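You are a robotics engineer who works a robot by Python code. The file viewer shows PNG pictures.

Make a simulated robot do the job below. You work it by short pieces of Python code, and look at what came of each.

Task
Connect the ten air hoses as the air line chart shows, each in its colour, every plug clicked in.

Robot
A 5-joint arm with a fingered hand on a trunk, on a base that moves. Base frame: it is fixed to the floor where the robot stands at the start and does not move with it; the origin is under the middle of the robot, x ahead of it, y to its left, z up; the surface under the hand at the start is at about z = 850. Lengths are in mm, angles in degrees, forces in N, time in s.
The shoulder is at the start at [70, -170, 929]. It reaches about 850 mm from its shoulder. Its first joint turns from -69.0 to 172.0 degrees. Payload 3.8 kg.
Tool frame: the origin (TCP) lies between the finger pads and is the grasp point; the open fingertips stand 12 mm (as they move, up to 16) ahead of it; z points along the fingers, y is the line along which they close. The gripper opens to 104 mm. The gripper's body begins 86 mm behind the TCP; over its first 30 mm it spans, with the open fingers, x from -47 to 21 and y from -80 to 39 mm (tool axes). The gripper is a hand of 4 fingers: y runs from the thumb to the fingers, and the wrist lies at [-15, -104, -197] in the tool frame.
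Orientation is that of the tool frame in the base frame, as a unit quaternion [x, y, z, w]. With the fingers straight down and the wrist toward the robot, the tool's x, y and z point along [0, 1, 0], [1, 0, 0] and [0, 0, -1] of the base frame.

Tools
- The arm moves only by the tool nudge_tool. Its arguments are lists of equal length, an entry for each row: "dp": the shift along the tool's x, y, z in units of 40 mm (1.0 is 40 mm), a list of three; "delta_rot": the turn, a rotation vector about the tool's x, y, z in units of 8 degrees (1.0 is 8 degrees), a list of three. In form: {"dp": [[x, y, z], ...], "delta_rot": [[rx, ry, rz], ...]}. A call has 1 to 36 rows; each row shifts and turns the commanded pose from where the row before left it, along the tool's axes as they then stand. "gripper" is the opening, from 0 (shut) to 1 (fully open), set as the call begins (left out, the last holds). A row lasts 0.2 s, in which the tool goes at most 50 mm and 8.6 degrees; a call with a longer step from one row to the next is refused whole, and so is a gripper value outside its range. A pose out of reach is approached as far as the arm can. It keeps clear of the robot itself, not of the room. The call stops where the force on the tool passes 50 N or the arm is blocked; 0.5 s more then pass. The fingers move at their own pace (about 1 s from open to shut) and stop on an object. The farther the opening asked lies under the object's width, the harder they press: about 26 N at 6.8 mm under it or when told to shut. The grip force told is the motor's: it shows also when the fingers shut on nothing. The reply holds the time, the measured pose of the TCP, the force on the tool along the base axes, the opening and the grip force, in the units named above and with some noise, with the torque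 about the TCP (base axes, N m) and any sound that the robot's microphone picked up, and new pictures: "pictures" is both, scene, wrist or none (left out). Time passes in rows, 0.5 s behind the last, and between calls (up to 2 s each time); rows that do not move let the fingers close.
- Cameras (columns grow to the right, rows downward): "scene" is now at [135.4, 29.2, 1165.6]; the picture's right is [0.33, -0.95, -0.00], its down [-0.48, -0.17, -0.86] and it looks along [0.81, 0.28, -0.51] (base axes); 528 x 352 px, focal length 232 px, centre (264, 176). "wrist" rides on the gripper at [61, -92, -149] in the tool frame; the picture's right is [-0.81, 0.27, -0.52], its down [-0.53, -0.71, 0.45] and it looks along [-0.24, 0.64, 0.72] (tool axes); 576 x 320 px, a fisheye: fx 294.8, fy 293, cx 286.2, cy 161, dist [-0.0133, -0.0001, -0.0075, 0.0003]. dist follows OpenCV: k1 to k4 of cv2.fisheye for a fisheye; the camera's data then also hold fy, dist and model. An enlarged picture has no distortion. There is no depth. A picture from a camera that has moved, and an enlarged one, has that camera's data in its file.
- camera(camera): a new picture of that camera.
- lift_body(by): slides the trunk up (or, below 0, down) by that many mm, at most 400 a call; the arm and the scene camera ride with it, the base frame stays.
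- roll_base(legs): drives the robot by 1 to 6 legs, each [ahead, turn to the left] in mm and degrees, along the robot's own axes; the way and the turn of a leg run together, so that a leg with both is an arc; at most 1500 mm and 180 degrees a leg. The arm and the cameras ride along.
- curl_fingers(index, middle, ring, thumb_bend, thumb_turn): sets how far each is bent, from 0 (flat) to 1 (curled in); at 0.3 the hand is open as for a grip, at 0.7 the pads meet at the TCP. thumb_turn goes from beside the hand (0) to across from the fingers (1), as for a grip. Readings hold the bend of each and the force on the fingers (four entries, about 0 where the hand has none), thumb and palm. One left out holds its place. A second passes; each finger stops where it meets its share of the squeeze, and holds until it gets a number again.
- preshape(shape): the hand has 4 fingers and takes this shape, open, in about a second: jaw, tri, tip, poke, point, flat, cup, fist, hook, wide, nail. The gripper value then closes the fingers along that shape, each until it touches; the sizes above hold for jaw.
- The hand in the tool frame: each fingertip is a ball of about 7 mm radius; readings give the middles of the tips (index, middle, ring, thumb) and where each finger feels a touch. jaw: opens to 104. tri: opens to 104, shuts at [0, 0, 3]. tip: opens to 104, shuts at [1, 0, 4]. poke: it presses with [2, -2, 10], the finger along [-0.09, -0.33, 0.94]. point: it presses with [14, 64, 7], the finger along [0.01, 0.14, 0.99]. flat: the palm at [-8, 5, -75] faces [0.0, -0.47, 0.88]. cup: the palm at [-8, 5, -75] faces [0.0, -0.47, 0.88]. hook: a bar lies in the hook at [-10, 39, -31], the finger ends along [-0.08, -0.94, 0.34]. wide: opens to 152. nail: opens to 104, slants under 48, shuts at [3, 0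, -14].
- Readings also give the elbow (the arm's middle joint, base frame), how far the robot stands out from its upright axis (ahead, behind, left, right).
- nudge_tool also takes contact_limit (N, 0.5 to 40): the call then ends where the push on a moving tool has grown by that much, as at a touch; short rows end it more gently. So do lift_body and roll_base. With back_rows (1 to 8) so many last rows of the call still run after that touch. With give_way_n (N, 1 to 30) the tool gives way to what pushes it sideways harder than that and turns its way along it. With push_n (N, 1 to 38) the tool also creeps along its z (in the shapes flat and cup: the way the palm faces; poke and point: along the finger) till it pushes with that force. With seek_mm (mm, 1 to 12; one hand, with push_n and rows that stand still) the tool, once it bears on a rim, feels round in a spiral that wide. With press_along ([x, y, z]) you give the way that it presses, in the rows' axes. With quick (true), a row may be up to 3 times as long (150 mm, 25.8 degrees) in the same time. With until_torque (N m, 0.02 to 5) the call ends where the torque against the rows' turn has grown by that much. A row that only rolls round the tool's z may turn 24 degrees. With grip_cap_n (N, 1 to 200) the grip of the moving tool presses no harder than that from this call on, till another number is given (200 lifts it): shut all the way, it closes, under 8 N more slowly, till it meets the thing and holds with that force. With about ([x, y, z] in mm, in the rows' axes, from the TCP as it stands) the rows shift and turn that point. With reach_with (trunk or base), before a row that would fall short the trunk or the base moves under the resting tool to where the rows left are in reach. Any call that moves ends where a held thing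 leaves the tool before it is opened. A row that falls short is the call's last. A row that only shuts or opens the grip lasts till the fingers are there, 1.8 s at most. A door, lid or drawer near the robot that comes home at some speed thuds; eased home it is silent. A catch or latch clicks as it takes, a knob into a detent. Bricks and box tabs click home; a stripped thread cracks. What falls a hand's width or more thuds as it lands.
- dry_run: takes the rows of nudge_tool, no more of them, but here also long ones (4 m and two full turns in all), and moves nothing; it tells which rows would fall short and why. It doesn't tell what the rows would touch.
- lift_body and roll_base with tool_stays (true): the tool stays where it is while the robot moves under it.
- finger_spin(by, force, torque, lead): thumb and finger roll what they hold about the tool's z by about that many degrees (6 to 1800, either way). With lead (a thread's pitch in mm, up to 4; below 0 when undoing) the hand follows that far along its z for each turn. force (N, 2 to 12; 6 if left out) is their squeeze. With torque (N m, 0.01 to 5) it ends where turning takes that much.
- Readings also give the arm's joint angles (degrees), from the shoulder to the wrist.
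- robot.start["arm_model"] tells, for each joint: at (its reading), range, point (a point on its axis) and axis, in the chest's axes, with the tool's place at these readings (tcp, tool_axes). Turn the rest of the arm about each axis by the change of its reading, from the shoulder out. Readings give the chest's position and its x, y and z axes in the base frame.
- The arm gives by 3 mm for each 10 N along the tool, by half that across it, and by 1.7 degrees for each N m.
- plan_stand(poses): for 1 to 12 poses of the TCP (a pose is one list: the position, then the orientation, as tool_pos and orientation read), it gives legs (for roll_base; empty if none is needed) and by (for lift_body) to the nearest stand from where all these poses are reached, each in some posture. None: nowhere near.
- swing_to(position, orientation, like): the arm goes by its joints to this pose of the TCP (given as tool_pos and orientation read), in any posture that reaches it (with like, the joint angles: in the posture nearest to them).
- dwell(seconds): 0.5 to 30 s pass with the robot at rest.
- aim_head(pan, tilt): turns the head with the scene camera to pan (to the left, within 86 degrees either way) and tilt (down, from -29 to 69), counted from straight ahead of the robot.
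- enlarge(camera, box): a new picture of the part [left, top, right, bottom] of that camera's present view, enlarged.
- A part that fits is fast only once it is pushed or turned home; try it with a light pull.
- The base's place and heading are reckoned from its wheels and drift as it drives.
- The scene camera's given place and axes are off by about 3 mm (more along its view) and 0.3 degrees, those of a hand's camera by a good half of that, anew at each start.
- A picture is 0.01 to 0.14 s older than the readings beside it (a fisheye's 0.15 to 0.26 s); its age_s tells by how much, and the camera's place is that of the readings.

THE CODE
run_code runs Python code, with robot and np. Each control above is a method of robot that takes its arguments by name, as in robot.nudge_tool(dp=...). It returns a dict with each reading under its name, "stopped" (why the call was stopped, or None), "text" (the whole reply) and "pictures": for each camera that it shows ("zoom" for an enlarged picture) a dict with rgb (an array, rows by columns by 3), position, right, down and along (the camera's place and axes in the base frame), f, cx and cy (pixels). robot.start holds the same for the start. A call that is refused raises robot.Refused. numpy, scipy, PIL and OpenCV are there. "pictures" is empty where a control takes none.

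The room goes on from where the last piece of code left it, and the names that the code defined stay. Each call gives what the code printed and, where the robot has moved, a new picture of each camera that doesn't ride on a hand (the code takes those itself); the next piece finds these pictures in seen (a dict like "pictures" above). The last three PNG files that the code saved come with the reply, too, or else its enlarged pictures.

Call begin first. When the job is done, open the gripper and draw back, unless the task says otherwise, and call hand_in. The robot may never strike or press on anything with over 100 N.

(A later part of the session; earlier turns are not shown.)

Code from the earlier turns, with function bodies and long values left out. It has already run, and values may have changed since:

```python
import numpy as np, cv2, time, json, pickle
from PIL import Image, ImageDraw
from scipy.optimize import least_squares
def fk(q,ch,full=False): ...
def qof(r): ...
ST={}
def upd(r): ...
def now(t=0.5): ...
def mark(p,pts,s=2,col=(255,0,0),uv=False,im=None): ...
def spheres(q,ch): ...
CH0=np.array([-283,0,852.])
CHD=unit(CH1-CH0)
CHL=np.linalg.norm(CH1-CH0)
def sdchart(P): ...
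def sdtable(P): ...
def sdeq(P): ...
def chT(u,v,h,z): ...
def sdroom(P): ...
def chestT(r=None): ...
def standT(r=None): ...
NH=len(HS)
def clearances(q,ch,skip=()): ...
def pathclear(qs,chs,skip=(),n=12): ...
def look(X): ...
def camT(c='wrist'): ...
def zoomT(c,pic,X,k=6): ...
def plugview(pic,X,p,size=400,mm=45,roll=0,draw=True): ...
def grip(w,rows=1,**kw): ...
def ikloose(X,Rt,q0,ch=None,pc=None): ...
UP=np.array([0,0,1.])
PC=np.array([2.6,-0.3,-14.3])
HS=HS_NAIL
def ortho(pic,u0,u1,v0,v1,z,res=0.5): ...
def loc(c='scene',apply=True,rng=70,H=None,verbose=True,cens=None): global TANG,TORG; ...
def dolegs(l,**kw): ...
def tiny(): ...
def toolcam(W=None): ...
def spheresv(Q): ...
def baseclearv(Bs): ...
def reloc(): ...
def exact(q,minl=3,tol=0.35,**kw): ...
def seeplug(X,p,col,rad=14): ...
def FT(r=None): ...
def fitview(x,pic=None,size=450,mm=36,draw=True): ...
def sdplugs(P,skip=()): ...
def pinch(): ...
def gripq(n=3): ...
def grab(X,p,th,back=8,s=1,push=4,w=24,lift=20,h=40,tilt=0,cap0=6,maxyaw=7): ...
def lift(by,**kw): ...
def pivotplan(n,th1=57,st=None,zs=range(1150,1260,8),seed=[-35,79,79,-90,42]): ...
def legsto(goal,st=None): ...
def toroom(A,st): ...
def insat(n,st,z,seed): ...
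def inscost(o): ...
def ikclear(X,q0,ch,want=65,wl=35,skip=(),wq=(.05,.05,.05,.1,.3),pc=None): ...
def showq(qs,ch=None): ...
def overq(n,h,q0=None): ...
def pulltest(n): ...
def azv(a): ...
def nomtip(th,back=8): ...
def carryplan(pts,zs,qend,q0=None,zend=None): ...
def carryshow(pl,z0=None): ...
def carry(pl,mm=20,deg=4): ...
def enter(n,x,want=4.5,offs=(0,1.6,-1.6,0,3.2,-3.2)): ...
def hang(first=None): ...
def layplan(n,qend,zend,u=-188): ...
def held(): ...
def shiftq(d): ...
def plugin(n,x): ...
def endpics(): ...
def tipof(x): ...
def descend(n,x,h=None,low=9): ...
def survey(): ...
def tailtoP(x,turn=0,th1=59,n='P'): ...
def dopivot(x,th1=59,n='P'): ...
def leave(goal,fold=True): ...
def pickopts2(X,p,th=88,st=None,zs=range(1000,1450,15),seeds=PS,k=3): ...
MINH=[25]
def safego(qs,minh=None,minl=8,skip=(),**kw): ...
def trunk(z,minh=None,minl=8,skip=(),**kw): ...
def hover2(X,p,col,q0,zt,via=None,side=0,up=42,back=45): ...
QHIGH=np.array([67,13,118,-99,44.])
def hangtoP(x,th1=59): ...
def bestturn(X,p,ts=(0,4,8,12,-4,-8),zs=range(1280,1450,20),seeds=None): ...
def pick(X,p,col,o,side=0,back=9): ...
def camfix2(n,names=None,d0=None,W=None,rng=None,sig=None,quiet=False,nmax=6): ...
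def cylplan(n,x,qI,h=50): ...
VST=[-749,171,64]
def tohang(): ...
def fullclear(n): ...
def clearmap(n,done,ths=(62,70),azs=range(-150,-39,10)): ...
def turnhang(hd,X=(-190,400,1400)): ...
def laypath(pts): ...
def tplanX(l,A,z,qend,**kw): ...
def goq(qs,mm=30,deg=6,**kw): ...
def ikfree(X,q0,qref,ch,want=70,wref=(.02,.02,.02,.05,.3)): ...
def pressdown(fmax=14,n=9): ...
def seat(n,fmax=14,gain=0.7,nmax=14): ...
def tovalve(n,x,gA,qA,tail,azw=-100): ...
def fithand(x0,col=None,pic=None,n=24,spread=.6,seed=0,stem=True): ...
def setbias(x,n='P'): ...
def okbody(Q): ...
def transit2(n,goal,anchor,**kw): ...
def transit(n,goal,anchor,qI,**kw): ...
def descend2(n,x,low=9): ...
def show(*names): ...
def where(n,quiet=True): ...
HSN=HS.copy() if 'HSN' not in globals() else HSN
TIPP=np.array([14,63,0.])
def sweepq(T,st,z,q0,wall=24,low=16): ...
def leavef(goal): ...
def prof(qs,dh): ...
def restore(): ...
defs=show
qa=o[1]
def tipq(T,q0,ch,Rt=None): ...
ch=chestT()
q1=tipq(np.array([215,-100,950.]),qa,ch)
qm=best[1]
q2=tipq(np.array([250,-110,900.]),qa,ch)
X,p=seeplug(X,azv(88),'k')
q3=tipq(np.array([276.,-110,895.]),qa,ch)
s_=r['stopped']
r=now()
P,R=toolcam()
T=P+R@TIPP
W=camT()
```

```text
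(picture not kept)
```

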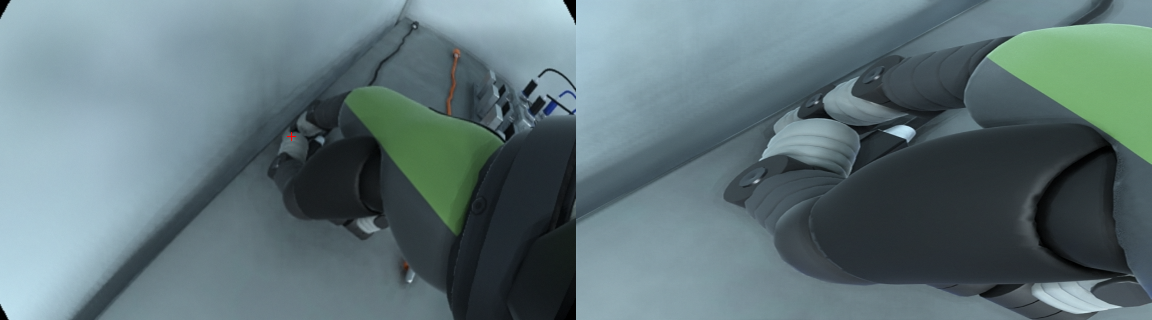

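```python
tiny()
ch=chestT(); q0=qof(ST['r']); P,R=fk(q0,ch); T0=P+R@TIPP; off=T-T0; qs=[]; q=q0
for u in np.linspace(T[0],226,6)[1:]:
    q=tipq(np.array([u,-110,858.2])-off,q,ch,R); qs.append(q)
print(np.round(qs),pathclear([q0]+qs,ch)); a,b=clearances(qs[-1],ch); print(b.round())
r=safego(qs,minh=3,minl=-2,mm=3,deg=1.5,contact_limit=4); s_=r['stopped']; r=now(); P,R=toolcam(); T=P+R@TIPP; print('tip',T.round(1),FT().round(1),s_,r['finger forces'])
q=tipq(T-off+[3,0,1],qof(r),ch); safego(q,minh=3,minl=-2,mm=3); lift(38); now()
X,p=seeplug(np.array([212,-103,856.1]),azv(95),'k')
W=camT(); Image.fromarray(np.hstack([np.array(mark(W,[X],1)),cv2.resize(ST['pv'],(320,320))])).save('a.png')
```

```text
[[  1.  41.  52. -62. 131.]
 [ -2.  41.  55. -64. 132.]
 [ -4.  41.  59. -66. 134.]
 [ -7.  41.  62. -67. 136.]
 [ -9.  41.  65. -69. 137.]] (np.float64(1.1), np.float64(1.1), np.float64(64.6))
[  2.  27.  22.  42.  60.  75.  27.  31.  44.  62.  76.  17.  20.  19.  24.  41.  58.  53.  81.  46.  43. 134. 124. 202. 171. 143. 116.  95.  77.  66.  65. 507. 462. 417. 373. 328. 284. 239. 195.]
Traceback (most recent call last):
  File "code321", line 6, in <module>
    r=safego(qs,minh=3,minl=-2,mm=3,deg=1.5,contact_limit=4); s_=r['stopped']; r=now(); P,R=toolcam(); T=P+R@TIPP; print('tip',T.round(1),FT().round(1),s_,r['finger forces'])
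Exception: path not clear (np.float64(1.1), np.float64(1.1), np.float64(64.6))
at 3741 s; hardest press of base, trunk or arm so far: 42 N; pictures: t.png
```

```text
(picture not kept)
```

```python
tiny()
print(T0.round(1),off.round(1),clearances(q0,ch)[0].round()[:24],[round(clearances(q,ch)[0].min()) for q in qs])
r=safego(qs,minh=0,minl=-2,mm=3,deg=1.5,contact_limit=4); s_=r['stopped']; r=now(); P,R=toolcam(); T=P+R@TIPP; print('tip',T.round(1),FT().round(1),s_,r['finger forces'])
q=tipq(T-off+[3,0,1],qof(r),ch); safego(q,minh=3,minl=-2,mm=3); lift(38); now()
X,p=seeplug(np.array([212,-103,856.1]),azv(95),'k')
W=camT(); Image.fromarray(np.hstack([np.array(mark(W,[X],1)),cv2.resize(ST['pv'],(320,320))])).save('a.png')
```

```text
[ 277.8 -108.2  858.6] [ 0.6 -2.1 -1.7] [ 7. 19. 13. 20. 27. 33. 26. 56. 60. 57. 60. 43. 53. 67. 75. 74. 81. 88. 56. 70. 84. 43. 75. 39.] [17, 14, 8, 4, 1]
tip [ 225.4 -110.2  859. ] [ 0.2 -0.1 -0. ] None [0.1, 0.0, 0.0, 0.0, 0.0, 0.0]
Traceback (most recent call last):
  File "code322", line 4, in <module>
    q=tipq(T-off+[3,0,1],qof(r),ch); safego(q,minh=3,minl=-2,mm=3); lift(38); now()
                                     ~~~~~~^^^^^^^^^^^^^^^^^^^^^^^
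Exception: path not clear (np.float64(1.1), np.float64(2.2), np.float64(64.0))
at 3746 s; hardest press of base, trunk or arm so far: 42 N; pictures: scene, t.png
```

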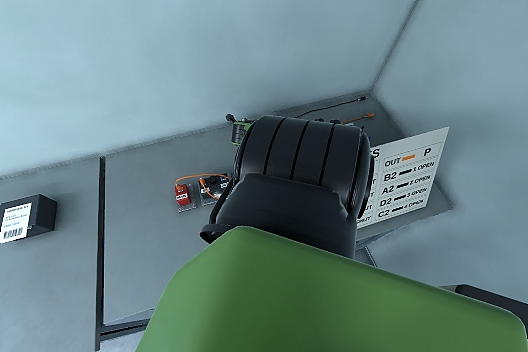

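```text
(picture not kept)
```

```python
tiny()
q=qof(now()); Cs,rs=spheres(q,chestT()); a=sdchart(Cs)-rs; b=sdroom(Cs)-rs; print(q.round(1),ST['r'].get('elbow'))
for i in np.argsort(np.minimum(a,b))[:5]: print(i,Cs[i].round(),rs[i].round(),'chart %.0f wall %.0f'%(a[i],b[i]))
print(ST['r']['text'][-600:])
```

```text
[ -9.   40.6  65.1 -68.7 136.9] [386.7, 192.0, 1181.7]
38 [-119.  -97. 1180.] 65.0 chart 1 wall 346
24 [ -89.  -79. 1159.] 57.0 chart 6 wall 324
23 [-119.  -97. 1180.] 58.0 chart 8 wall 353
25 [ -60.  -60. 1138.] 56.0 chart 24 wall 295
37 [-144.  -77. 1217.] 65.0 chart 43 wall 371
9, 1.0, 1.0, 0.99, 0.87]
finger forces: [0.1, 0.0, 0.1, 0.0, 0.1, 0.1]
fingertips: [[13.9, 61.8, -0.5], [-8.7, -7.0, -57.3], [-24.8, -10.0, -61.9], [18.0, 30.8, -26.9]]
joint angles: [-9.0, 40.6, 0.0, 65.1, 0.0, -68.7, 136.9]
elbow: [386.7, 192.0, 1181.7]
trunk travel left (down, up): [-894.0, 46.0]
robot x, y, heading: [24.1, 352.8, 57.4]
stands out: [370.0, 272.0, 309.0, 689.0]
chest position: [26.0, 355.3, 1439.4]
chest axes: [[0.5379, 0.843, 0.0], [-0.843, 0.5379, 0.0003], [0.0002, -0.0001, 1.0]]
head pan, tilt: [-72.0, 62.1]
hardest press of base, trunk or arm so far: 42 N
stops so far: 1
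at 3746 s; hardest press of base, trunk or arm so far: 42 N; pictures: scene, t.png
```

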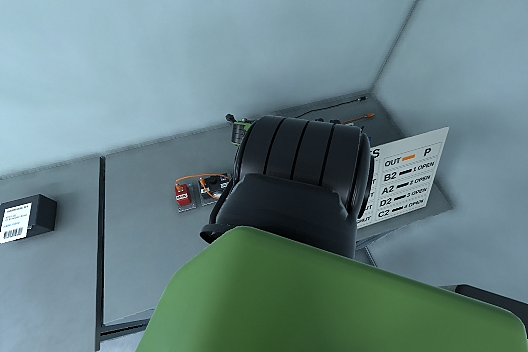

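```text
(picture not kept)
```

```python
tiny()
r=lift(40,contact_limit=4); now(); print(r['stopped'],pathclear([qof(ST['r'])]*2,chestT(),n=1))
X,p=seeplug(np.array([212,-103,856.1]),azv(95),'k')
W=camT(); H=camT('scene'); c=[CH0+CHD*s+[0,v,0] for s in (0,CHL) for v in (-535,-106)]; print(np.round(c))
Image.fromarray(np.hstack([cv2.resize(np.array(mark(H,c,2)),(720,480)),cv2.resize(np.array(mark(W,[X],1)),(864,480))])).save('a.png')
```

```text
None (np.float64(39.1), np.float64(42.2), np.float64(95.4))
plug [ 183.3  -104.38  856.1 ] az 95.9 score 201 off [ 1.91 -0.86 -0.2 ]
[[-283. -535.  852.]
 [-283. -106.  852.]
 [-124. -535. 1114.]
 [-124. -106. 1114.]]
at 3750 s; hardest press of base, trunk or arm so far: 42 N; pictures: scene, t.png, a.png
```

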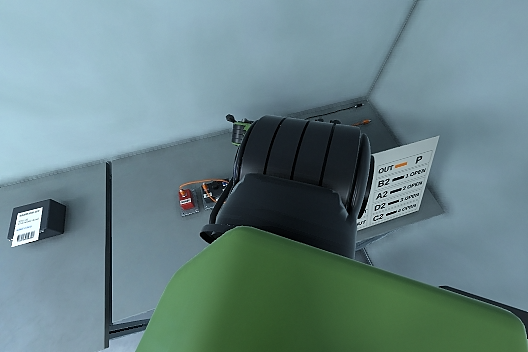

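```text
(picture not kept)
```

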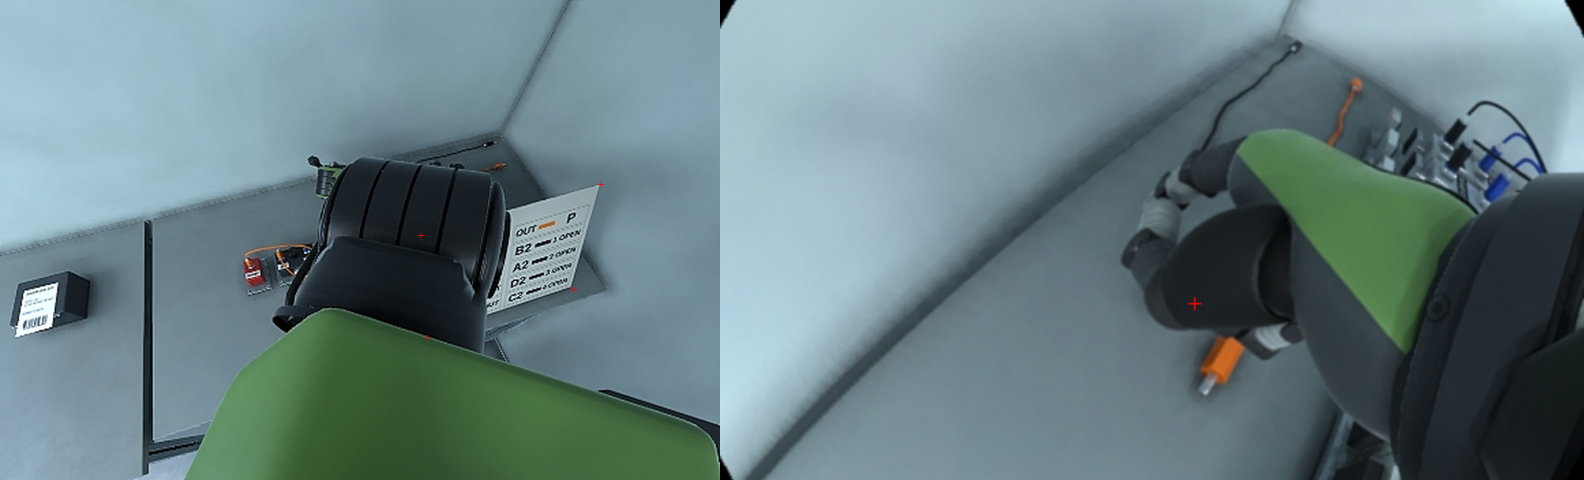

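```python
tiny()
ch=chestT(); q=tipq(np.array([215,-135,960.]),qof(ST['r']),ch); print(q.round(),pathclear([qof(ST['r']),q],ch)); safego(q,mm=15)
upd(robot.preshape(shape='nail')); grip(26,4,grip_cap_n=200); HS[:]=HSN; r=now(); print(r['fingertips'],r['width'])
X,p=seeplug(np.array([212,-103,856.1]),azv(95),'k')
W=camT(); Image.fromarray(np.hstack([cv2.resize(np.array(mark(W,[X],1)),(864,480)),cv2.resize(ST['pv'],(480,480))])).save('a.png')
```

```text
[-20.  47.  80. -77. 145.] (np.float64(39.1), np.float64(42.2), np.float64(95.4))
[[2.6, 20.5, -14.5], [-8.9, -4.2, -47.0], [-25.5, -7.1, -54.9], [1.9, -21.2, -15.5]] 26.6
plug [ 210.01 -108.74  856.1 ] az 108.6 score 171 off [ 1.66  0.17 -0.14]
at 3755 s; hardest press of base, trunk or arm so far: 42 N; pictures: scene, t.png, a.png
```

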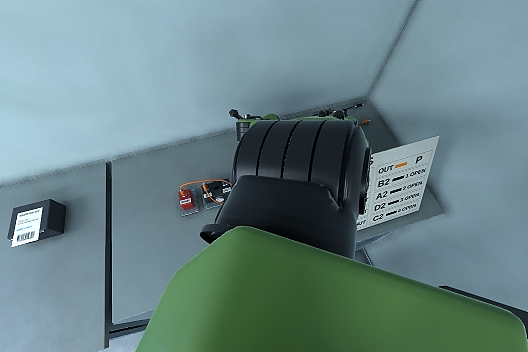

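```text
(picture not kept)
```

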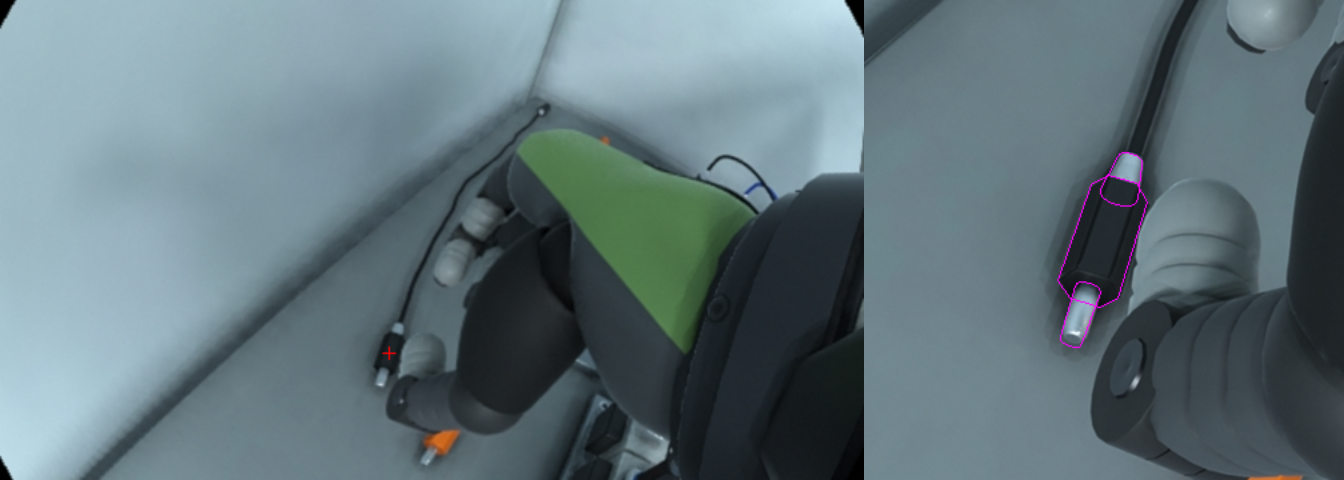

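```python
tiny()
MINH[0]=15; st=standT(); L=[]
for t in (-8,-4,0,4,8,12):
    for o in pickopts2(X,p,st=np.r_[st[:2],st[2]+t,0],zs=range(1300,1450,15),seeds=[np.array([-55,77,74,-9,116.]),np.array([-46,59,53,3,104.])],k=0)[:2]:
        ch=chT(st[0],st[1],st[2]+t,o[1]); Cs,rs=spheres(o[2],ch); L.append((o[0],t,o)); print(t,'cost %.2f z %d'%o[:2],o[2].round(),'chart %.0f wall %.0f base %.0f'%((sdchart(Cs)-rs).min(),(sdroom(Cs)-rs).min(),baseclearv(np.array([[st[0],st[1],st[2]+t,o[1]]]))[0]),'arm low %.0f'%clearances(o[2],ch)[1][NH:].min(),o[4])
```

```text
-8 cost 5.27 z 1300 [-52.  84.  77.  -5. 107.] chart 76 wall 32 base 100 arm low 63 {'th': 88.9, 'yaw': -0.5, 'tilt': 2.8}
-4 cost 1.20 z 1315 [-55.  82.  71.   3. 109.] chart 91 wall 30 base 100 arm low 76 {'th': 87.1, 'yaw': 0.4, 'tilt': -0.9}
-4 cost 8.72 z 1330 [-48.  74.  72.  -2. 100.] chart 66 wall 32 base 100 arm low 60 {'th': 88.7, 'yaw': -0.5, 'tilt': 3.8}
0 cost 1.11 z 1345 [-50.  72.  67.   2. 102.] chart 79 wall 31 base 88 arm low 68 {'th': 88.5, 'yaw': -0.2, 'tilt': 1.3}
0 cost 4.43 z 1330 [-54.  77.  65.   9. 108.] chart 93 wall 29 base 88 arm low 83 {'th': 85.3, 'yaw': 1.2, 'tilt': -2.2}
4 cost 0.12 z 1360 [-50.  69.  61.   7. 102.] chart 83 wall 30 base 77 arm low 73 {'th': 87.9, 'yaw': 0.1, 'tilt': -0.3}
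4 cost 2.92 z 1375 [-46.  64.  59.   4.  96.] chart 70 wall 31 base 77 arm low 64 {'th': 89.2, 'yaw': -0.5, 'tilt': 2.2}
8 cost 0.71 z 1390 [-45.  61.  52.   9.  96.] chart 74 wall 31 base 66 arm low 68 {'th': 88.8, 'yaw': -0.3, 'tilt': 1.0}
8 cost 0.74 z 1375 [-49.  64.  54.  12. 101.] chart 83 wall 30 base 66 arm low 76 {'th': 87.2, 'yaw': 0.4, 'tilt': -1.0}
12 cost 0.21 z 1405 [-43.  57.  44.  15.  94.] chart 73 wall 31 base 55 arm low 69 {'th': 88.7, 'yaw': -0.2, 'tilt': 0.5}
12 cost 1.09 z 1390 [-47.  59.  45.  17.  99.] chart 80 wall 30 base 55 arm low 77 {'th': 86.6, 'yaw': 0.6, 'tilt': -1.2}
at 3755 s; hardest press of base, trunk or arm so far: 42 N; pictures: t.png
```

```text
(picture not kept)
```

```python
tiny()
o=[l for l in L if l[1]==4][0][2]; ch=chestT()
qb=ikclear(np.array([160,-130,1040.]),(qof(ST['r'])+o[2])/2,ch,want=70); print(qb.round(),pathclear([qof(ST['r']),qb],ch)); safego(qb,mm=20)
dolegs([0,0,4.2]); now(); loc('wrist'); X,p=seeplug(X,p,'k')
o=pickopts2(X,p,zs=range(1330,1410,8),seeds=[o[2]],k=2)[0]
st=standT(); zt=o[1]; ch=chT(*st[:3],zt); Rt=fk(o[2],ch)[1]; zv=zt+42; qv=ikloose(X+42*UP-45*p-[10,0,0],Rt,o[2],chT(*st[:3],zv)); print(qv.round(),pathclear([qof(ST['r']),qv],chestT()),pathclear([qv,qv],[chestT(),chT(*st[:3],zv)]))
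```

```text
[-58.  76. 101. -71. 123.] (np.float64(56.6), np.float64(79.4), np.float64(120.6))
legs [[0.0, 4.0]] stand [-471.1   80.4   58.9 1480.5] 
loc: too few []
plug [ 210.63 -108.81  856.1 ] az 111.6 score 180 off [0.95 0.93 0.22]
cost 0.07 z 1362 [-49.  68.  59.   9.  98.] hard 30 {'th': 88.2, 'yaw': -0.1, 'tilt': 0.2}
cost 1.07 z 1354 [-51.  69.  58.  12. 101.] hard 29 {'th': 86.6, 'yaw': 0.6, 'tilt': -1.1}
[-47.  65.  51.  16.  95.] (np.float64(18.1), np.float64(101.1), np.float64(163.7)) (np.float64(27.2), np.float64(40.5), np.float64(118.1))
at 3760 s; hardest press of base, trunk or arm so far: 42 N; pictures: scene, t.png
```

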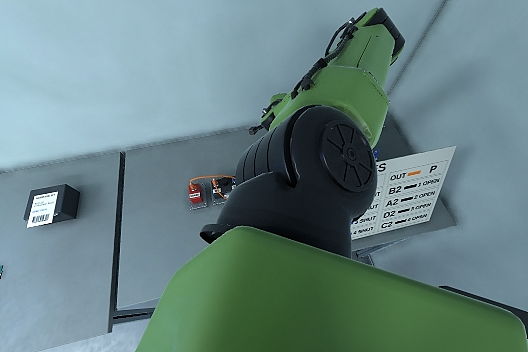

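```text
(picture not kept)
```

```python
tiny()
q0=qof(ST['r']); ch=chestT(); P0=fk(q0,ch); P1=fk(qv,ch); Xm=(P0[0]+P0[1]@PC+P1[0]+P1[1]@PC)/2-[15,0,0]
qm=ikclear(Xm,(q0+qv)/2,ch,want=50); c=pathclear([q0,qm,qv],ch); print(qm.round(),c); assert c[0]>24
safego([qm,qv],mm=18); trunk(zv); exact(qv,mm=15); now(); X,p=seeplug(X,p,'k')
W=camT(); Image.fromarray(np.hstack([cv2.resize(np.array(mark(W,[X],1)),(864,480)),cv2.resize(ST['pv'],(480,480))])).save('a.png')
```

```text
[-58.  73.  91. -56. 108.] (np.float64(22.9), np.float64(100.9), np.float64(158.8))
Traceback (most recent call last):
  File "code328", line 3, in <module>
    qm=ikclear(Xm,(q0+qv)/2,ch,want=50); c=pathclear([q0,qm,qv],ch); print(qm.round(),c); assert c[0]>24
                                                                                                 ^^^^^^^
AssertionError
at 3760 s; hardest press of base, trunk or arm so far: 42 N; pictures: t.png
```

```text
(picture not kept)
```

```python
tiny()
qs=[]
for t in (0.25,0.5,0.75):
    qs.append(ikclear((P0[0]+P0[1]@PC)*(1-t)+(P1[0]+P1[1]@PC)*t-[18*np.sin(np.pi*t),0,0],q0*(1-t)+qv*t,ch,want=40,wq=(.3,.3,.3,.5,.3)))
qs.append(qv); c=pathclear([q0]+qs,ch); print(np.round(qs),c); assert c[0]>24
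safego(qs,mm=18); trunk(zv); exact(qv,mm=15); now(); X,p=seeplug(X,p,'k')
W=camT(); Image.fromarray(np.hstack([cv2.resize(np.array(mark(W,[X],1)),(864,480)),cv2.resize(ST['pv'],(480,480))])).save('a.png')
```

```text
[[-58.  75.  96. -64. 111.]
 [-58.  74.  90. -53.  99.]
 [-58.  73.  61.  12. 105.]
 [-47.  65.  51.  16.  95.]] (np.float64(27.2), np.float64(99.6), np.float64(161.8))
plug [ 208.87 -108.27  856.1 ] az 102.5 score 172 off [0.57 0.7  0.33]
at 3766 s; hardest press of base, trunk or arm so far: 42 N; pictures: scene, t.png, a.png
```

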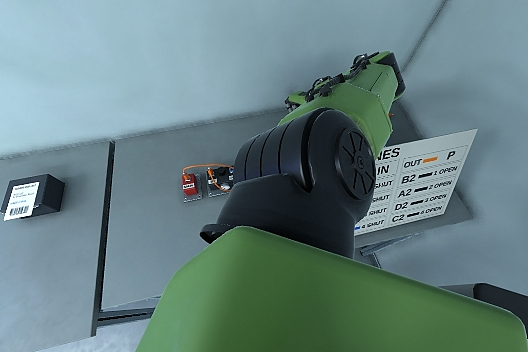

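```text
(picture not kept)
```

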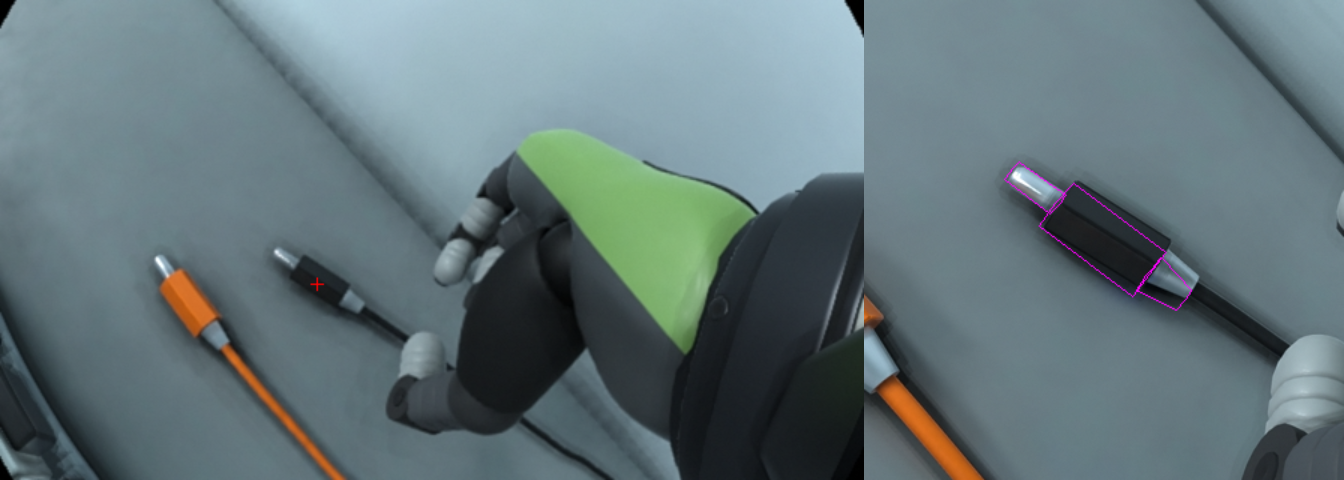

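```python
tiny()
X=np.array([210.5,-107.8,856.1]); p=azv(109); ST['col']='k'
zw=zoomT('wrist',camT(),X,3.5); pv=plugview(zw,X,p,360,55)
x0=grab(X,p,88,back=9); now(1); g=gripq(); print(g); x=fithand(x0); ST['tip']=tipof(x)
Image.fromarray(np.hstack([cv2.resize(pv,(450,450)),fitview(x)])).save('a.png')
```

```text
grab [88.1, 0.4, -0.4] down [ 1.3 -1.   1.2] (2.2, 0.1) on table (2.9, 13.7, 25.7) lifted (0.4, 14.2, 25.8)
(0.1, 13.1, 25.9)
inhand th=-88.9 yaw=0.1 roll=-22 tip=[ 38.   -1.8 -13.9] (+-0.0) score=0.37 axis-mid=[-0.   0.4 -0. ] grip at -8.5
at 3780 s; hardest press of base, trunk or arm so far: 42 N; pictures: scene, t.png, a.png
```

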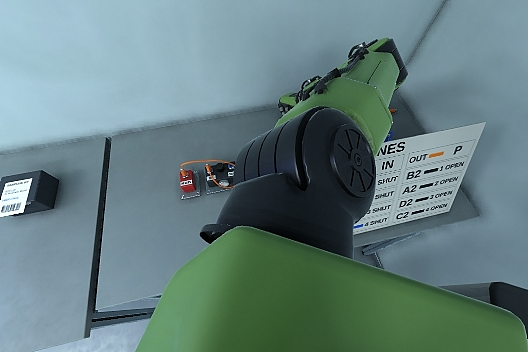

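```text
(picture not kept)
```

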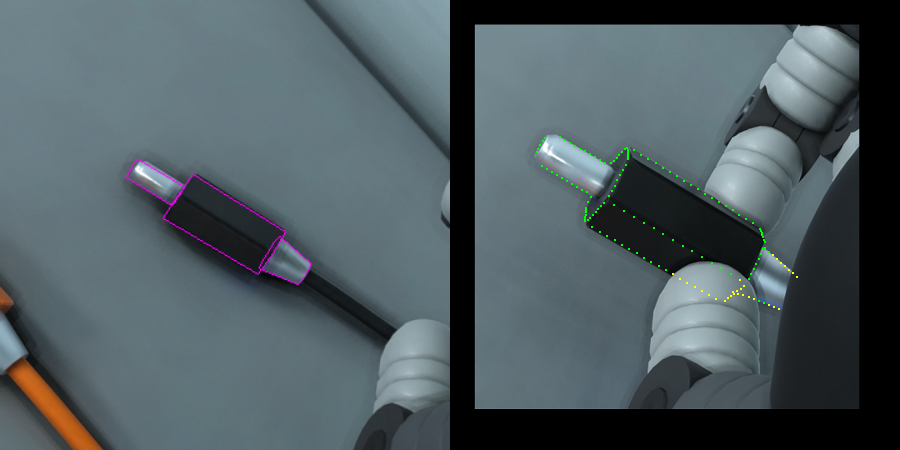

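```python
tiny()
trunk(1478,minl=0); held(); q0=qof(ST['r']); print(pinch().round(), q0.round()); ch=chestT()
def chain(q0,pts,qe,ch,want=45,N=5):
    qs=[]; q=np.array(q0,float); P,R=fk(q,ch); Xp=P+R@PC; n=len(pts)*N; i=0
    for X_ in pts:
        for t in np.linspace(0,1,N+1)[1:]:
            i+=1; q=ikclear(Xp*(1-t)+np.array(X_,float)*t,q+(np.array(qe)-q)/(n+2-i),ch,want=want,wq=(.1,.1,.1,.15,.2)); qs.append(q)
        Xp=np.array(X_,float)
    return qs
qs=chain(q0,[(200,-95,1100),(195,-50,1230),(185,30,1350),(140,170,1490)],QHIGH,ch,N=2)+[np.array(QHIGH,float)]; showq(qs); print(pathclear([q0]+qs,ch))
```

```text
[ 212. -117.  973.] [-50.  68.  60.   8. 100.]
[-58.  79.  51.  43.  67.] [ 205. -106. 1036.] x [-0.94  0.34 -0.05] z [ 0.02 -0.09 -1.  ] hard 35 low 163
[-47.  75.  34.  74.  61.] [ 200.  -95. 1099.] x [-0.99  0.16  0.03] z [ 0.01  0.24 -0.97] hard 41 low 198
[-29.  71.  19.  97.  63.] [ 198.  -73. 1165.] x [-0.99  0.1   0.05] z [ 0.02  0.57 -0.82] hard 41 low 239
[-25.  74.  17. 104.  94.] [ 195.  -50. 1225.] x [-0.87  0.12  0.49] z [-0.3   0.66 -0.69] hard 18 low 284
[-28.  78.  26. 104. 165.] [ 191.   -7. 1277.] x [0.17 0.26 0.95] z [-0.71  0.71 -0.07] hard -5 low 329
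[-21.  82.  33. 104. 161.] [ 191.   46. 1329.] x [-0.    0.16  0.99] z [-0.8   0.59 -0.09] hard -34 low 385
[ -4.  82.  47. 104. 156.] [ 161.  115. 1413.] x [-0.21 -0.22  0.95] z [-0.9   0.43 -0.1 ] hard -49 low 414
[ 14.  82.  60.  98. 103.] [ 134.  175. 1490.] x [-0.77 -0.63  0.06] z [-0.59  0.69 -0.41] hard -40 low 427
[ 67.  13. 118. -99.  44.] [  43.  475. 1637.] x [-0.54  0.56  0.63] z [ 0.25  0.82 -0.52] hard 209 low 371
(np.float64(-49.7), np.float64(112.1), np.float64(172.3))
at 3781 s; hardest press of base, trunk or arm so far: 42 N; pictures: scene, t.png
```

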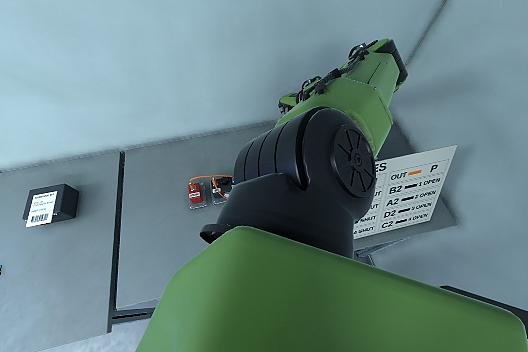

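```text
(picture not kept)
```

```python
tiny()
code='''
def optpath(q0,qe,pts,ch=None,want=42,wl=40,wp=(0.06,0.02,0.02),via=None,N=None):
    """one knot for each point; the pinch follows the points softly"""
    st=standT(); q0=np.array(q0,float); qe=np.array(qe,float); n=len(pts); pts=np.array(pts,float); lo=np.tile([-58,0,20,-104,-160],n); hi=np.tile([150,80,132,104,160.],n)
    K=[q0]+[np.array(v,float) for v in (via or [])]+[qe]; y0=np.array([np.interp(np.linspace(0,1,n+2)[1:-1],np.linspace(0,1,len(K)),[k[j] for k in K]) for j in range(5)]).T.ravel()
    def f(y):
        Q=np.vstack([q0,y.reshape(n,5),qe]); Qa=np.vstack([Q[1:-1],(Q[1:]+Q[:-1])/2]); P,R,C,r=spheresv(Qa); Cw=toroom(C.reshape(-1,3),st); T=toroom(P+R@PC,st)[:n]
        h=(np.minimum(sdchart(Cw),sdroom(Cw)).reshape(len(Qa),-1)-r).min(1); l=(np.minimum(np.minimum(sdtable(Cw),sdeq(Cw)),sdplugs(Cw)).reshape(len(Qa),-1)-r).min(1)
        return np.r_[((T-pts)*wp).ravel(),0.2*np.maximum(0,want-h),0.2*np.maximum(0,wl-l),(np.diff(Q,axis=0)*[.05,.05,.05,.03,.03]).ravel()]
    s=least_squares(f,np.clip(y0,lo+.1,hi-.1),bounds=(lo,hi),max_nfev=60); return list(s.x.reshape(n,5))+[qe]
'''
open('lib86.py','w').write(code); exec(code)
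qs=optpath(q0,QHIGH,[(205,-115,1000),(205,-110,1040),(200,-100,1100),(198,-80,1170),(195,-50,1240),(190,0,1310),(180,60,1380),(150,180,1480)],via=[[-50,68,85,-40,100],[-10,45,100,-90,80]],want=34)
showq(qs); print(pathclear([q0]+qs,ch))
```

```text
[-54.  71.  78. -26.  79.] [ 206. -114.  976.] x [-0.46  0.76 -0.45] z [ 0.17 -0.43 -0.89] hard 43 low 115
[-52.  74.  91. -58.  59.] [ 206. -111. 1027.] x [-0.43  0.43 -0.79] z [ 0.32 -0.75 -0.58] hard 46 low 112
[-49.  76.  99. -82.  40.] [ 201. -100. 1094.] x [-0.39  0.09 -0.92] z [ 0.37 -0.9  -0.25] hard 53 low 140
[-44.  78. 105. -98.  22.] [ 198.  -78. 1164.] x [-0.39 -0.19 -0.9 ] z [ 0.37 -0.93  0.03] hard 55 low 182
[ -38.   80.  112. -104.    5.] [ 198.  -33. 1208.] x [-0.44 -0.36 -0.82] z [ 0.46 -0.87  0.14] hard 58 low 228
[ -26.   80.  121. -104.   -5.] [ 197.   53. 1257.] x [-0.39 -0.35 -0.85] z [ 0.62 -0.79  0.04] hard 65 low 296
[  -3.   75.  131. -104.   -3.] [ 188.  147. 1352.] x [-0.24  0.04 -0.97] z [ 0.72 -0.66 -0.21] hard 78 low 369
[  34.   54.  132. -104.   14.] [ 164.  261. 1475.] x [-0.27  0.84 -0.47] z [ 0.75 -0.12 -0.65] hard 103 low 318
[ 67.  13. 118. -99.  44.] [  43.  475. 1637.] x [-0.54  0.56  0.63] z [ 0.25  0.82 -0.52] hard 209 low 371
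(np.float64(30.8), np.float64(109.4), np.float64(159.1))
at 3781 s; hardest press of base, trunk or arm so far: 42 N; pictures: t.png
```

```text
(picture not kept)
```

```python
tiny()
safego(qs[:4],mm=16,deg=3); held(); print(gripq(),FT().round(1))
safego(qs[4:],mm=20,deg=4); now(2); held(); print(gripq(),FT().round(1)); MINH[0]=25
reloc(); H=look([120,0,870]); z=zoomT('scene',H,[100,0,870],1.6)['rgb']
Image.fromarray(cv2.resize(z,(1050,700))).save('a.png')
```

```text
(-0.4, 13.8, 25.9) [-0.4 -0.2  0. ]
(0.4, 12.4, 26.1) [0.3 0.3 0. ]
loc: too few ['MAIN', '4O']
loc: too few []
at 3808 s; hardest press of base, trunk or arm so far: 42 N; pictures: scene, t.png, a.png
```

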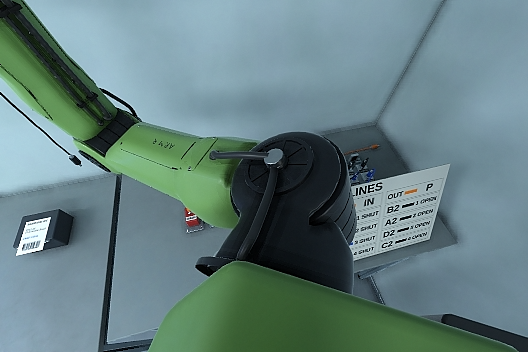

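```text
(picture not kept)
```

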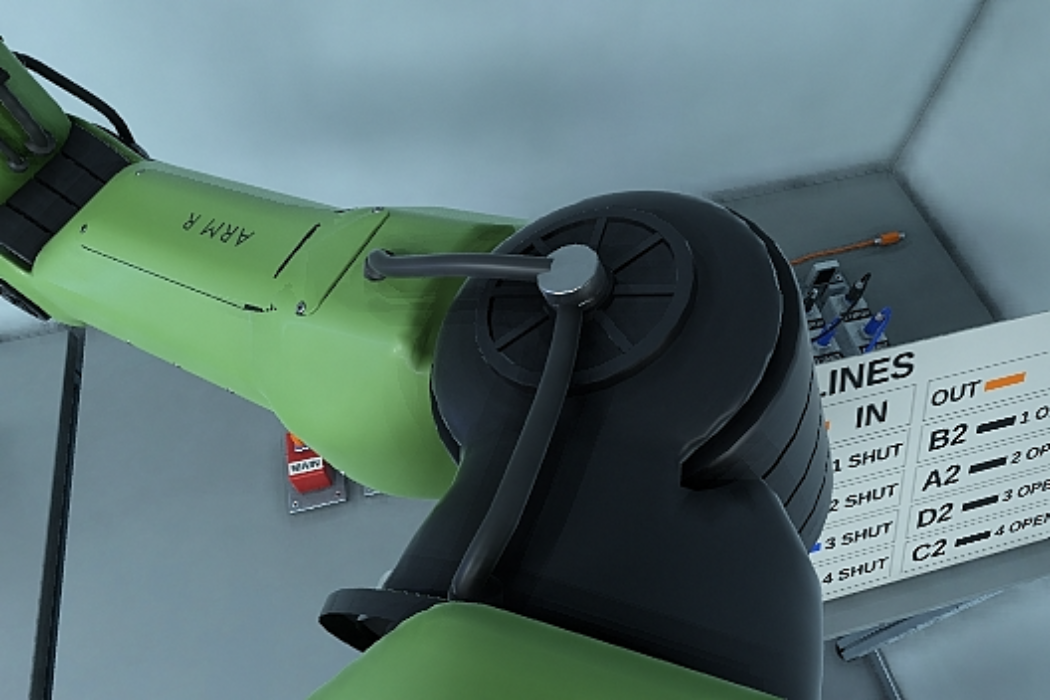

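```python
tiny()
now(3); Xp=pinch(); H=look(Xp*[1,1,0]+[0,0,1180]); z=zoomT('scene',H,Xp*[1,1,0]+[0,0,1220],2.5)
Image.fromarray(np.array(mark(z,[Xp*[1,1,0]+[0,0,h] for h in (1100,1150,1200,1250,1300)],1))).save('a.png'); print(Xp.round())
print(legsto(VST))
```

```text
[  42.  476. 1636.]
[np.float64(-76.7605915651491), np.float64(-291.7932108076561), np.float64(81.8772090941469)]
at 3813 s; hardest press of base, trunk or arm so far: 42 N; pictures: scene, t.png, a.png
```

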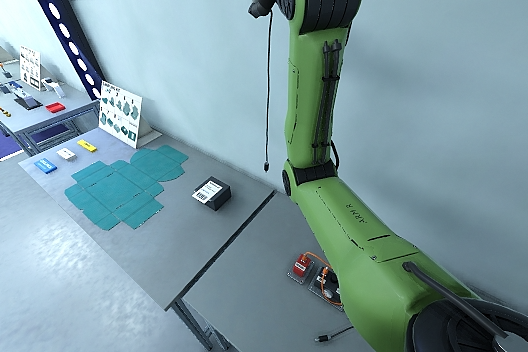

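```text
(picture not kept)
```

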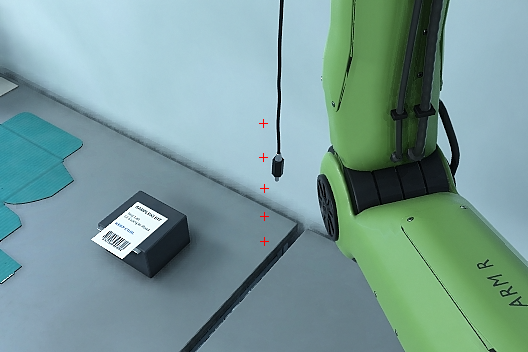

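```python
tiny()
leave(VST,fold=False); tohang(); print(gripq())
defs('insat','inscost'); tip0=ST['tip']; nomtip(63); st=standT()
for h in (56,64,72,80):
    L=[]
    for z in range(1180,1400,15):
        o2=insat('A2',np.r_[st[:2],h,0],z,np.array([9,68,62,-104,31.])); L.append((inscost(o2),z,o2))
    L.sort(key=lambda a:a[0])
    for c,z,o2 in L[:2]: print(h,'cost %.2f z %d'%(c,z),o2[0].round(),'e %.1f hard %.0f low %.0f arm %.0f base %.0f az %.0f'%o2[1:])
ST['tip']=tip0
```

```text
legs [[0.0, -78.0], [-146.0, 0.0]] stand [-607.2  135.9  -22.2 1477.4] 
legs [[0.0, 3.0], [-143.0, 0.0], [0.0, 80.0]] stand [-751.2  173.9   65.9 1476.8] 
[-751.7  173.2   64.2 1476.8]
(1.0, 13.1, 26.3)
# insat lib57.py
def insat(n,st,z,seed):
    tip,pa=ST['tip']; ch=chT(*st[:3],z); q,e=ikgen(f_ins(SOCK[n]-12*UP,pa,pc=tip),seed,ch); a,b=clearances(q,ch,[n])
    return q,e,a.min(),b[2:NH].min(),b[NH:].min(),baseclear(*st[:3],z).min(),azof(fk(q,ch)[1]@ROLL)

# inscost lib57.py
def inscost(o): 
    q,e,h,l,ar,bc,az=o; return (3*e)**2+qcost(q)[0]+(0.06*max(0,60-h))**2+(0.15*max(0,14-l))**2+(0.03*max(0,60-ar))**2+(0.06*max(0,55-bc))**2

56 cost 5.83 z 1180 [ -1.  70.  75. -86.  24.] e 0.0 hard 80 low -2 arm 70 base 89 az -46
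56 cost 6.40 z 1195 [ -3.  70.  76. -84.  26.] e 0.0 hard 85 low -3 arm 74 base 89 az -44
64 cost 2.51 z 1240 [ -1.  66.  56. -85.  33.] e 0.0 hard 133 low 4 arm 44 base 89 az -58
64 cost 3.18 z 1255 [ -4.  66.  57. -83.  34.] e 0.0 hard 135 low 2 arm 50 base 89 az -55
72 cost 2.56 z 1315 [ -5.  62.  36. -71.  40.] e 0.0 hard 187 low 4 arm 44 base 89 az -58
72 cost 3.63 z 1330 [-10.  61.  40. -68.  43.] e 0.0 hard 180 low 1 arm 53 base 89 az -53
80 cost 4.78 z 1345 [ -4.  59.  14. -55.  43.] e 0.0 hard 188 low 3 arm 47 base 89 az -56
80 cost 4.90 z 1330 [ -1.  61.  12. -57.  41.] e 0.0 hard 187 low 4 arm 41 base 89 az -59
at 3843 s; hardest press of base, trunk or arm so far: 42 N; pictures: scene, t.png
```

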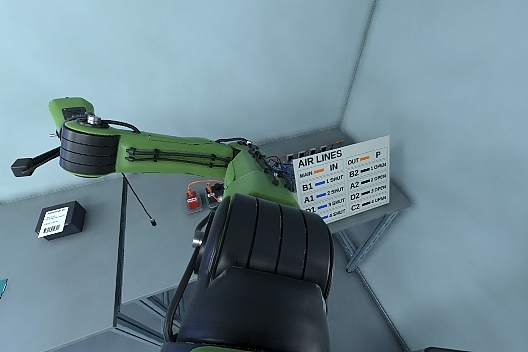

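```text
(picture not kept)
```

```python
tiny()
H=look([-130,130,850]); z=zoomT('scene',H,[-130,130,850],2.2)
a,ok=ortho(z,-320,100,-100,400,853); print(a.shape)
Image.fromarray(a).save('a.png')
defs('tplanX','tplan','trun','transit2','ikroll','ikfree')
```

```text
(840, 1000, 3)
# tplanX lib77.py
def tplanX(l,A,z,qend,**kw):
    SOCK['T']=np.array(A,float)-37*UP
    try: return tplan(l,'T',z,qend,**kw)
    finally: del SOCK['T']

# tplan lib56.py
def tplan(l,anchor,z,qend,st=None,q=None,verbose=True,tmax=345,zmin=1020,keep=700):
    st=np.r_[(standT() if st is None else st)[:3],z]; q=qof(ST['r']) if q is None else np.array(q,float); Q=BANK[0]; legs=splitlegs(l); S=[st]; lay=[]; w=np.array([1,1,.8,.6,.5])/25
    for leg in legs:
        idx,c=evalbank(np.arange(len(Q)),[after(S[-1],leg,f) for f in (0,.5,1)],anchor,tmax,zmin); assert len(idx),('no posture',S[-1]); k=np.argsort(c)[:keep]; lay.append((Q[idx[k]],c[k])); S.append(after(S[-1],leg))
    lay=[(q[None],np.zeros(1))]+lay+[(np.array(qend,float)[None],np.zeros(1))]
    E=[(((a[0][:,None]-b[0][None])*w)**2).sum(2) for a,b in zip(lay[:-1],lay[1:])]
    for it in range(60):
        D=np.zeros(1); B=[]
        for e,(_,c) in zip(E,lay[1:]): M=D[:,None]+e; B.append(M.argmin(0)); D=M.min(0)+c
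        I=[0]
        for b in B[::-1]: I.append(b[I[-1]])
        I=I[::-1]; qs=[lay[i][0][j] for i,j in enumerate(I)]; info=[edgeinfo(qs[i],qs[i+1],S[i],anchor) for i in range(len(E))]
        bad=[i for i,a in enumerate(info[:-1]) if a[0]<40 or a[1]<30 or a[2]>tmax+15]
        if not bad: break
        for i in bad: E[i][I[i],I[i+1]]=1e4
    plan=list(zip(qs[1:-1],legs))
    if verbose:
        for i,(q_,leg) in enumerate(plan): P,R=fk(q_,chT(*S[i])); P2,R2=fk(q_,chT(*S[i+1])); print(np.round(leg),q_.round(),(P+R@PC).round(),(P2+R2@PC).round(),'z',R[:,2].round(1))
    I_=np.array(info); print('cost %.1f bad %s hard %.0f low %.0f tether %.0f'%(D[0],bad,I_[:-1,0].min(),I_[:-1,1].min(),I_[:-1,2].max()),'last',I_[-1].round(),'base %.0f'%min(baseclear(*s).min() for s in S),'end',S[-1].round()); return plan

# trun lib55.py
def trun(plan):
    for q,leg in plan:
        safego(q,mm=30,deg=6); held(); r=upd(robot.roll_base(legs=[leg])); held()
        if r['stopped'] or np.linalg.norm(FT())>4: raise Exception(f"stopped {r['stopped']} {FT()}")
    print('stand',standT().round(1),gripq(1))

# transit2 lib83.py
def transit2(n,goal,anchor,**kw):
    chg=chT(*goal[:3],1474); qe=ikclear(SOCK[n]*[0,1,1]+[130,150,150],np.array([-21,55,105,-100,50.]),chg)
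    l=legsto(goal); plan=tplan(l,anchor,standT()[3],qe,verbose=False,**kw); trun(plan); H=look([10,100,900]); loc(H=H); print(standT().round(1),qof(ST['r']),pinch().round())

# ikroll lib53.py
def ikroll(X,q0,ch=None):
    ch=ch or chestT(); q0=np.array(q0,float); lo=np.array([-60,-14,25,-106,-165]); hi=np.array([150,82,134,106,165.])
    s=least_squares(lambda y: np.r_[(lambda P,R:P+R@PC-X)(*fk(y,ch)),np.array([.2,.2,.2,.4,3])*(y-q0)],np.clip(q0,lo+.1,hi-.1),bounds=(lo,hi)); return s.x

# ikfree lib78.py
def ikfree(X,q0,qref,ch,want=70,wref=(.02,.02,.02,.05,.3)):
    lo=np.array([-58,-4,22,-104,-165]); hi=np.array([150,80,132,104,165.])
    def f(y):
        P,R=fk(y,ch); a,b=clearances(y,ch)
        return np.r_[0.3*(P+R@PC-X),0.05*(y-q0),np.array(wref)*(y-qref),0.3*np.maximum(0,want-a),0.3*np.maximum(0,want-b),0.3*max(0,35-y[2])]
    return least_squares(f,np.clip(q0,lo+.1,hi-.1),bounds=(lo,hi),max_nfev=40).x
at 3844 s; hardest press of base, trunk or arm so far: 42 N; pictures: scene, t.png, a.png
```

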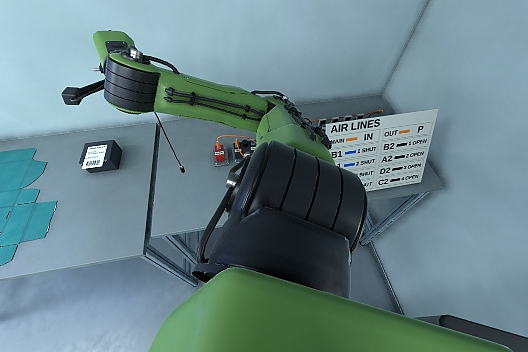

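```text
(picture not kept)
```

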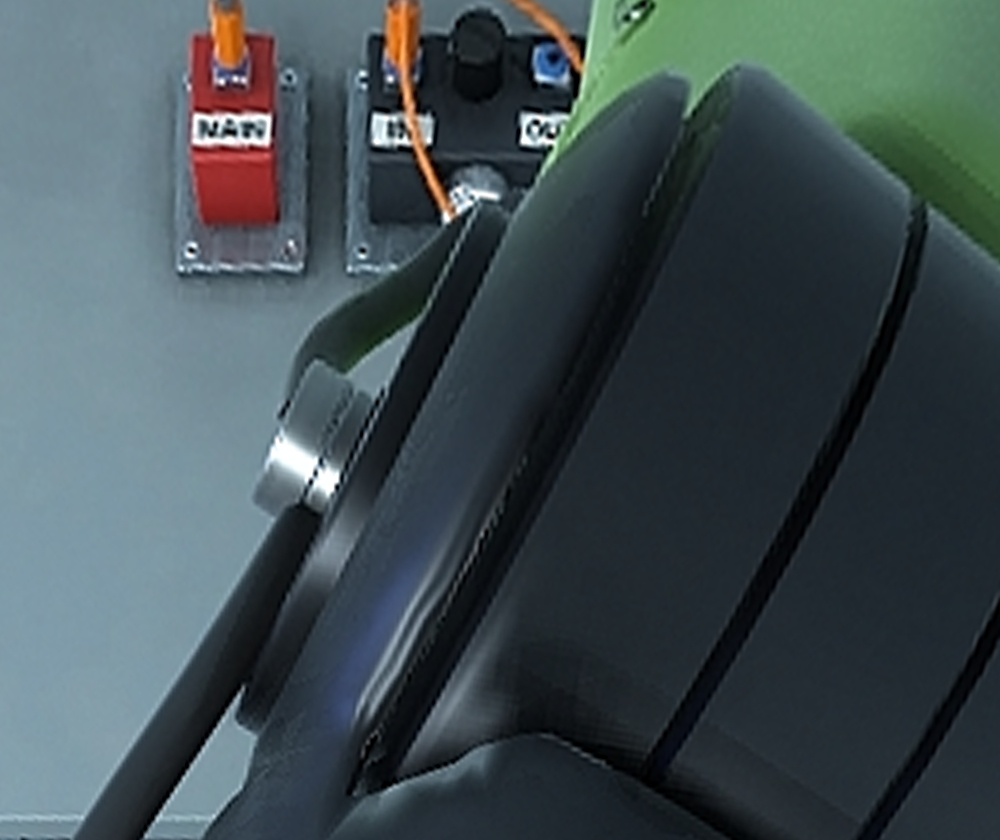

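```python
tiny()
x=fithand(x); ST['tip']=tipof(x); qP,zP=pivotplan('P',54)
pl=carryplan([(-225,400,1330),(-240,375,1250),(-250,290,1180),(-235,190,1115),(-175,120,1065),(-105,85,1040),(-40,62,1030)],[1478,1478,1478,1470,1430,1380,1335],qP,zend=zP+95); carryshow(pl)
```

```text
inhand th=-88.4 yaw=0.2 roll=-23 tip=[ 38.   -1.9 -14.1] (+-0.0) score=0.45 axis-mid=[-0.  -0.5  0.4] grip at -9.4
pivot plan cost 1.11 z 1206 [-40.  82.  86. -92.  44.] [  15.   66.   54. -104.   34.] low [17. 27. 30. 23. 17. 20. 22. 13. 11.] hard 110
[  14.   47.  134. -106.   66.] 1478 [-183.  429. 1312.] x [-0.2  1.   0.2] [262. 434. 345.]
[   3.   45.  134. -106.   63.] 1478 [-208.  396. 1228.] x [-0.2  1.   0. ] [250. 366. 326.]
[ -15.   52.  134. -106.   59.] 1478 [-220.  302. 1152.] x [-0.3  0.9 -0.3] [228. 293. 326.]
[ -36.   62.  134. -106.   57.] 1470 [-229.  191. 1109.] x [-0.4  0.6 -0.7] [227. 259. 353.]
[ -45.   71.  123. -103.   54.] 1430 [-175.  120. 1065.] x [-0.3  0.4 -0.9] [217. 226. 319.]
[ -44.   75.  110. -102.   50.] 1380 [-105.   85. 1040.] x [-0.2  0.2 -1. ] [176. 180. 266.]
[-41.  79.  98. -99.  47.] 1335 [ -40.   62. 1030.] x [-0.1  0.2 -1. ] [164. 135. 216.]
[-40.  82.  86. -92.  44.] 1301 [  23.   40. 1035.] x [ 0.   0.1 -1. ] [169.  99. 160.]
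at 3845 s; hardest press of base, trunk or arm so far: 42 N; pictures: scene, t.png
```

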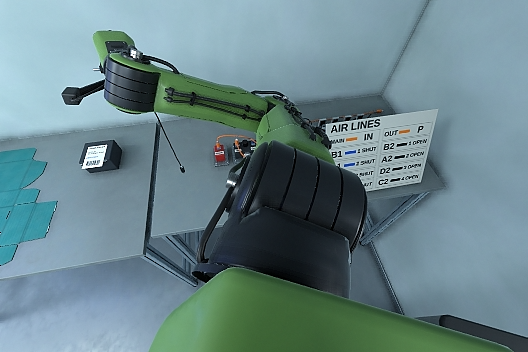

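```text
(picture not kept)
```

```python
tiny()
carry(pl[:5],mm=16); print(gripq()); now(1)
W=camT(); a,ok=ortho(W,-320,100,-100,450,853); H=look([-160,250,850]); z=zoomT('scene',H,[-160,250,850],2.2); b,ok=ortho(z,-320,100,-100,450,853)
Image.fromarray(cv2.resize(np.hstack([a,b]),(1650,630))).save('a.png')
```

```text
(1.0, 13.0, 25.3)
at 3861 s; hardest press of base, trunk or arm so far: 42 N; pictures: scene, t.png, a.png
```

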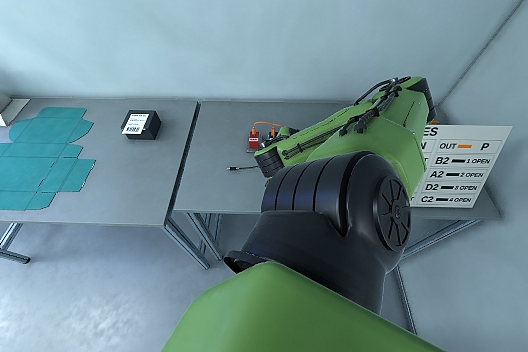

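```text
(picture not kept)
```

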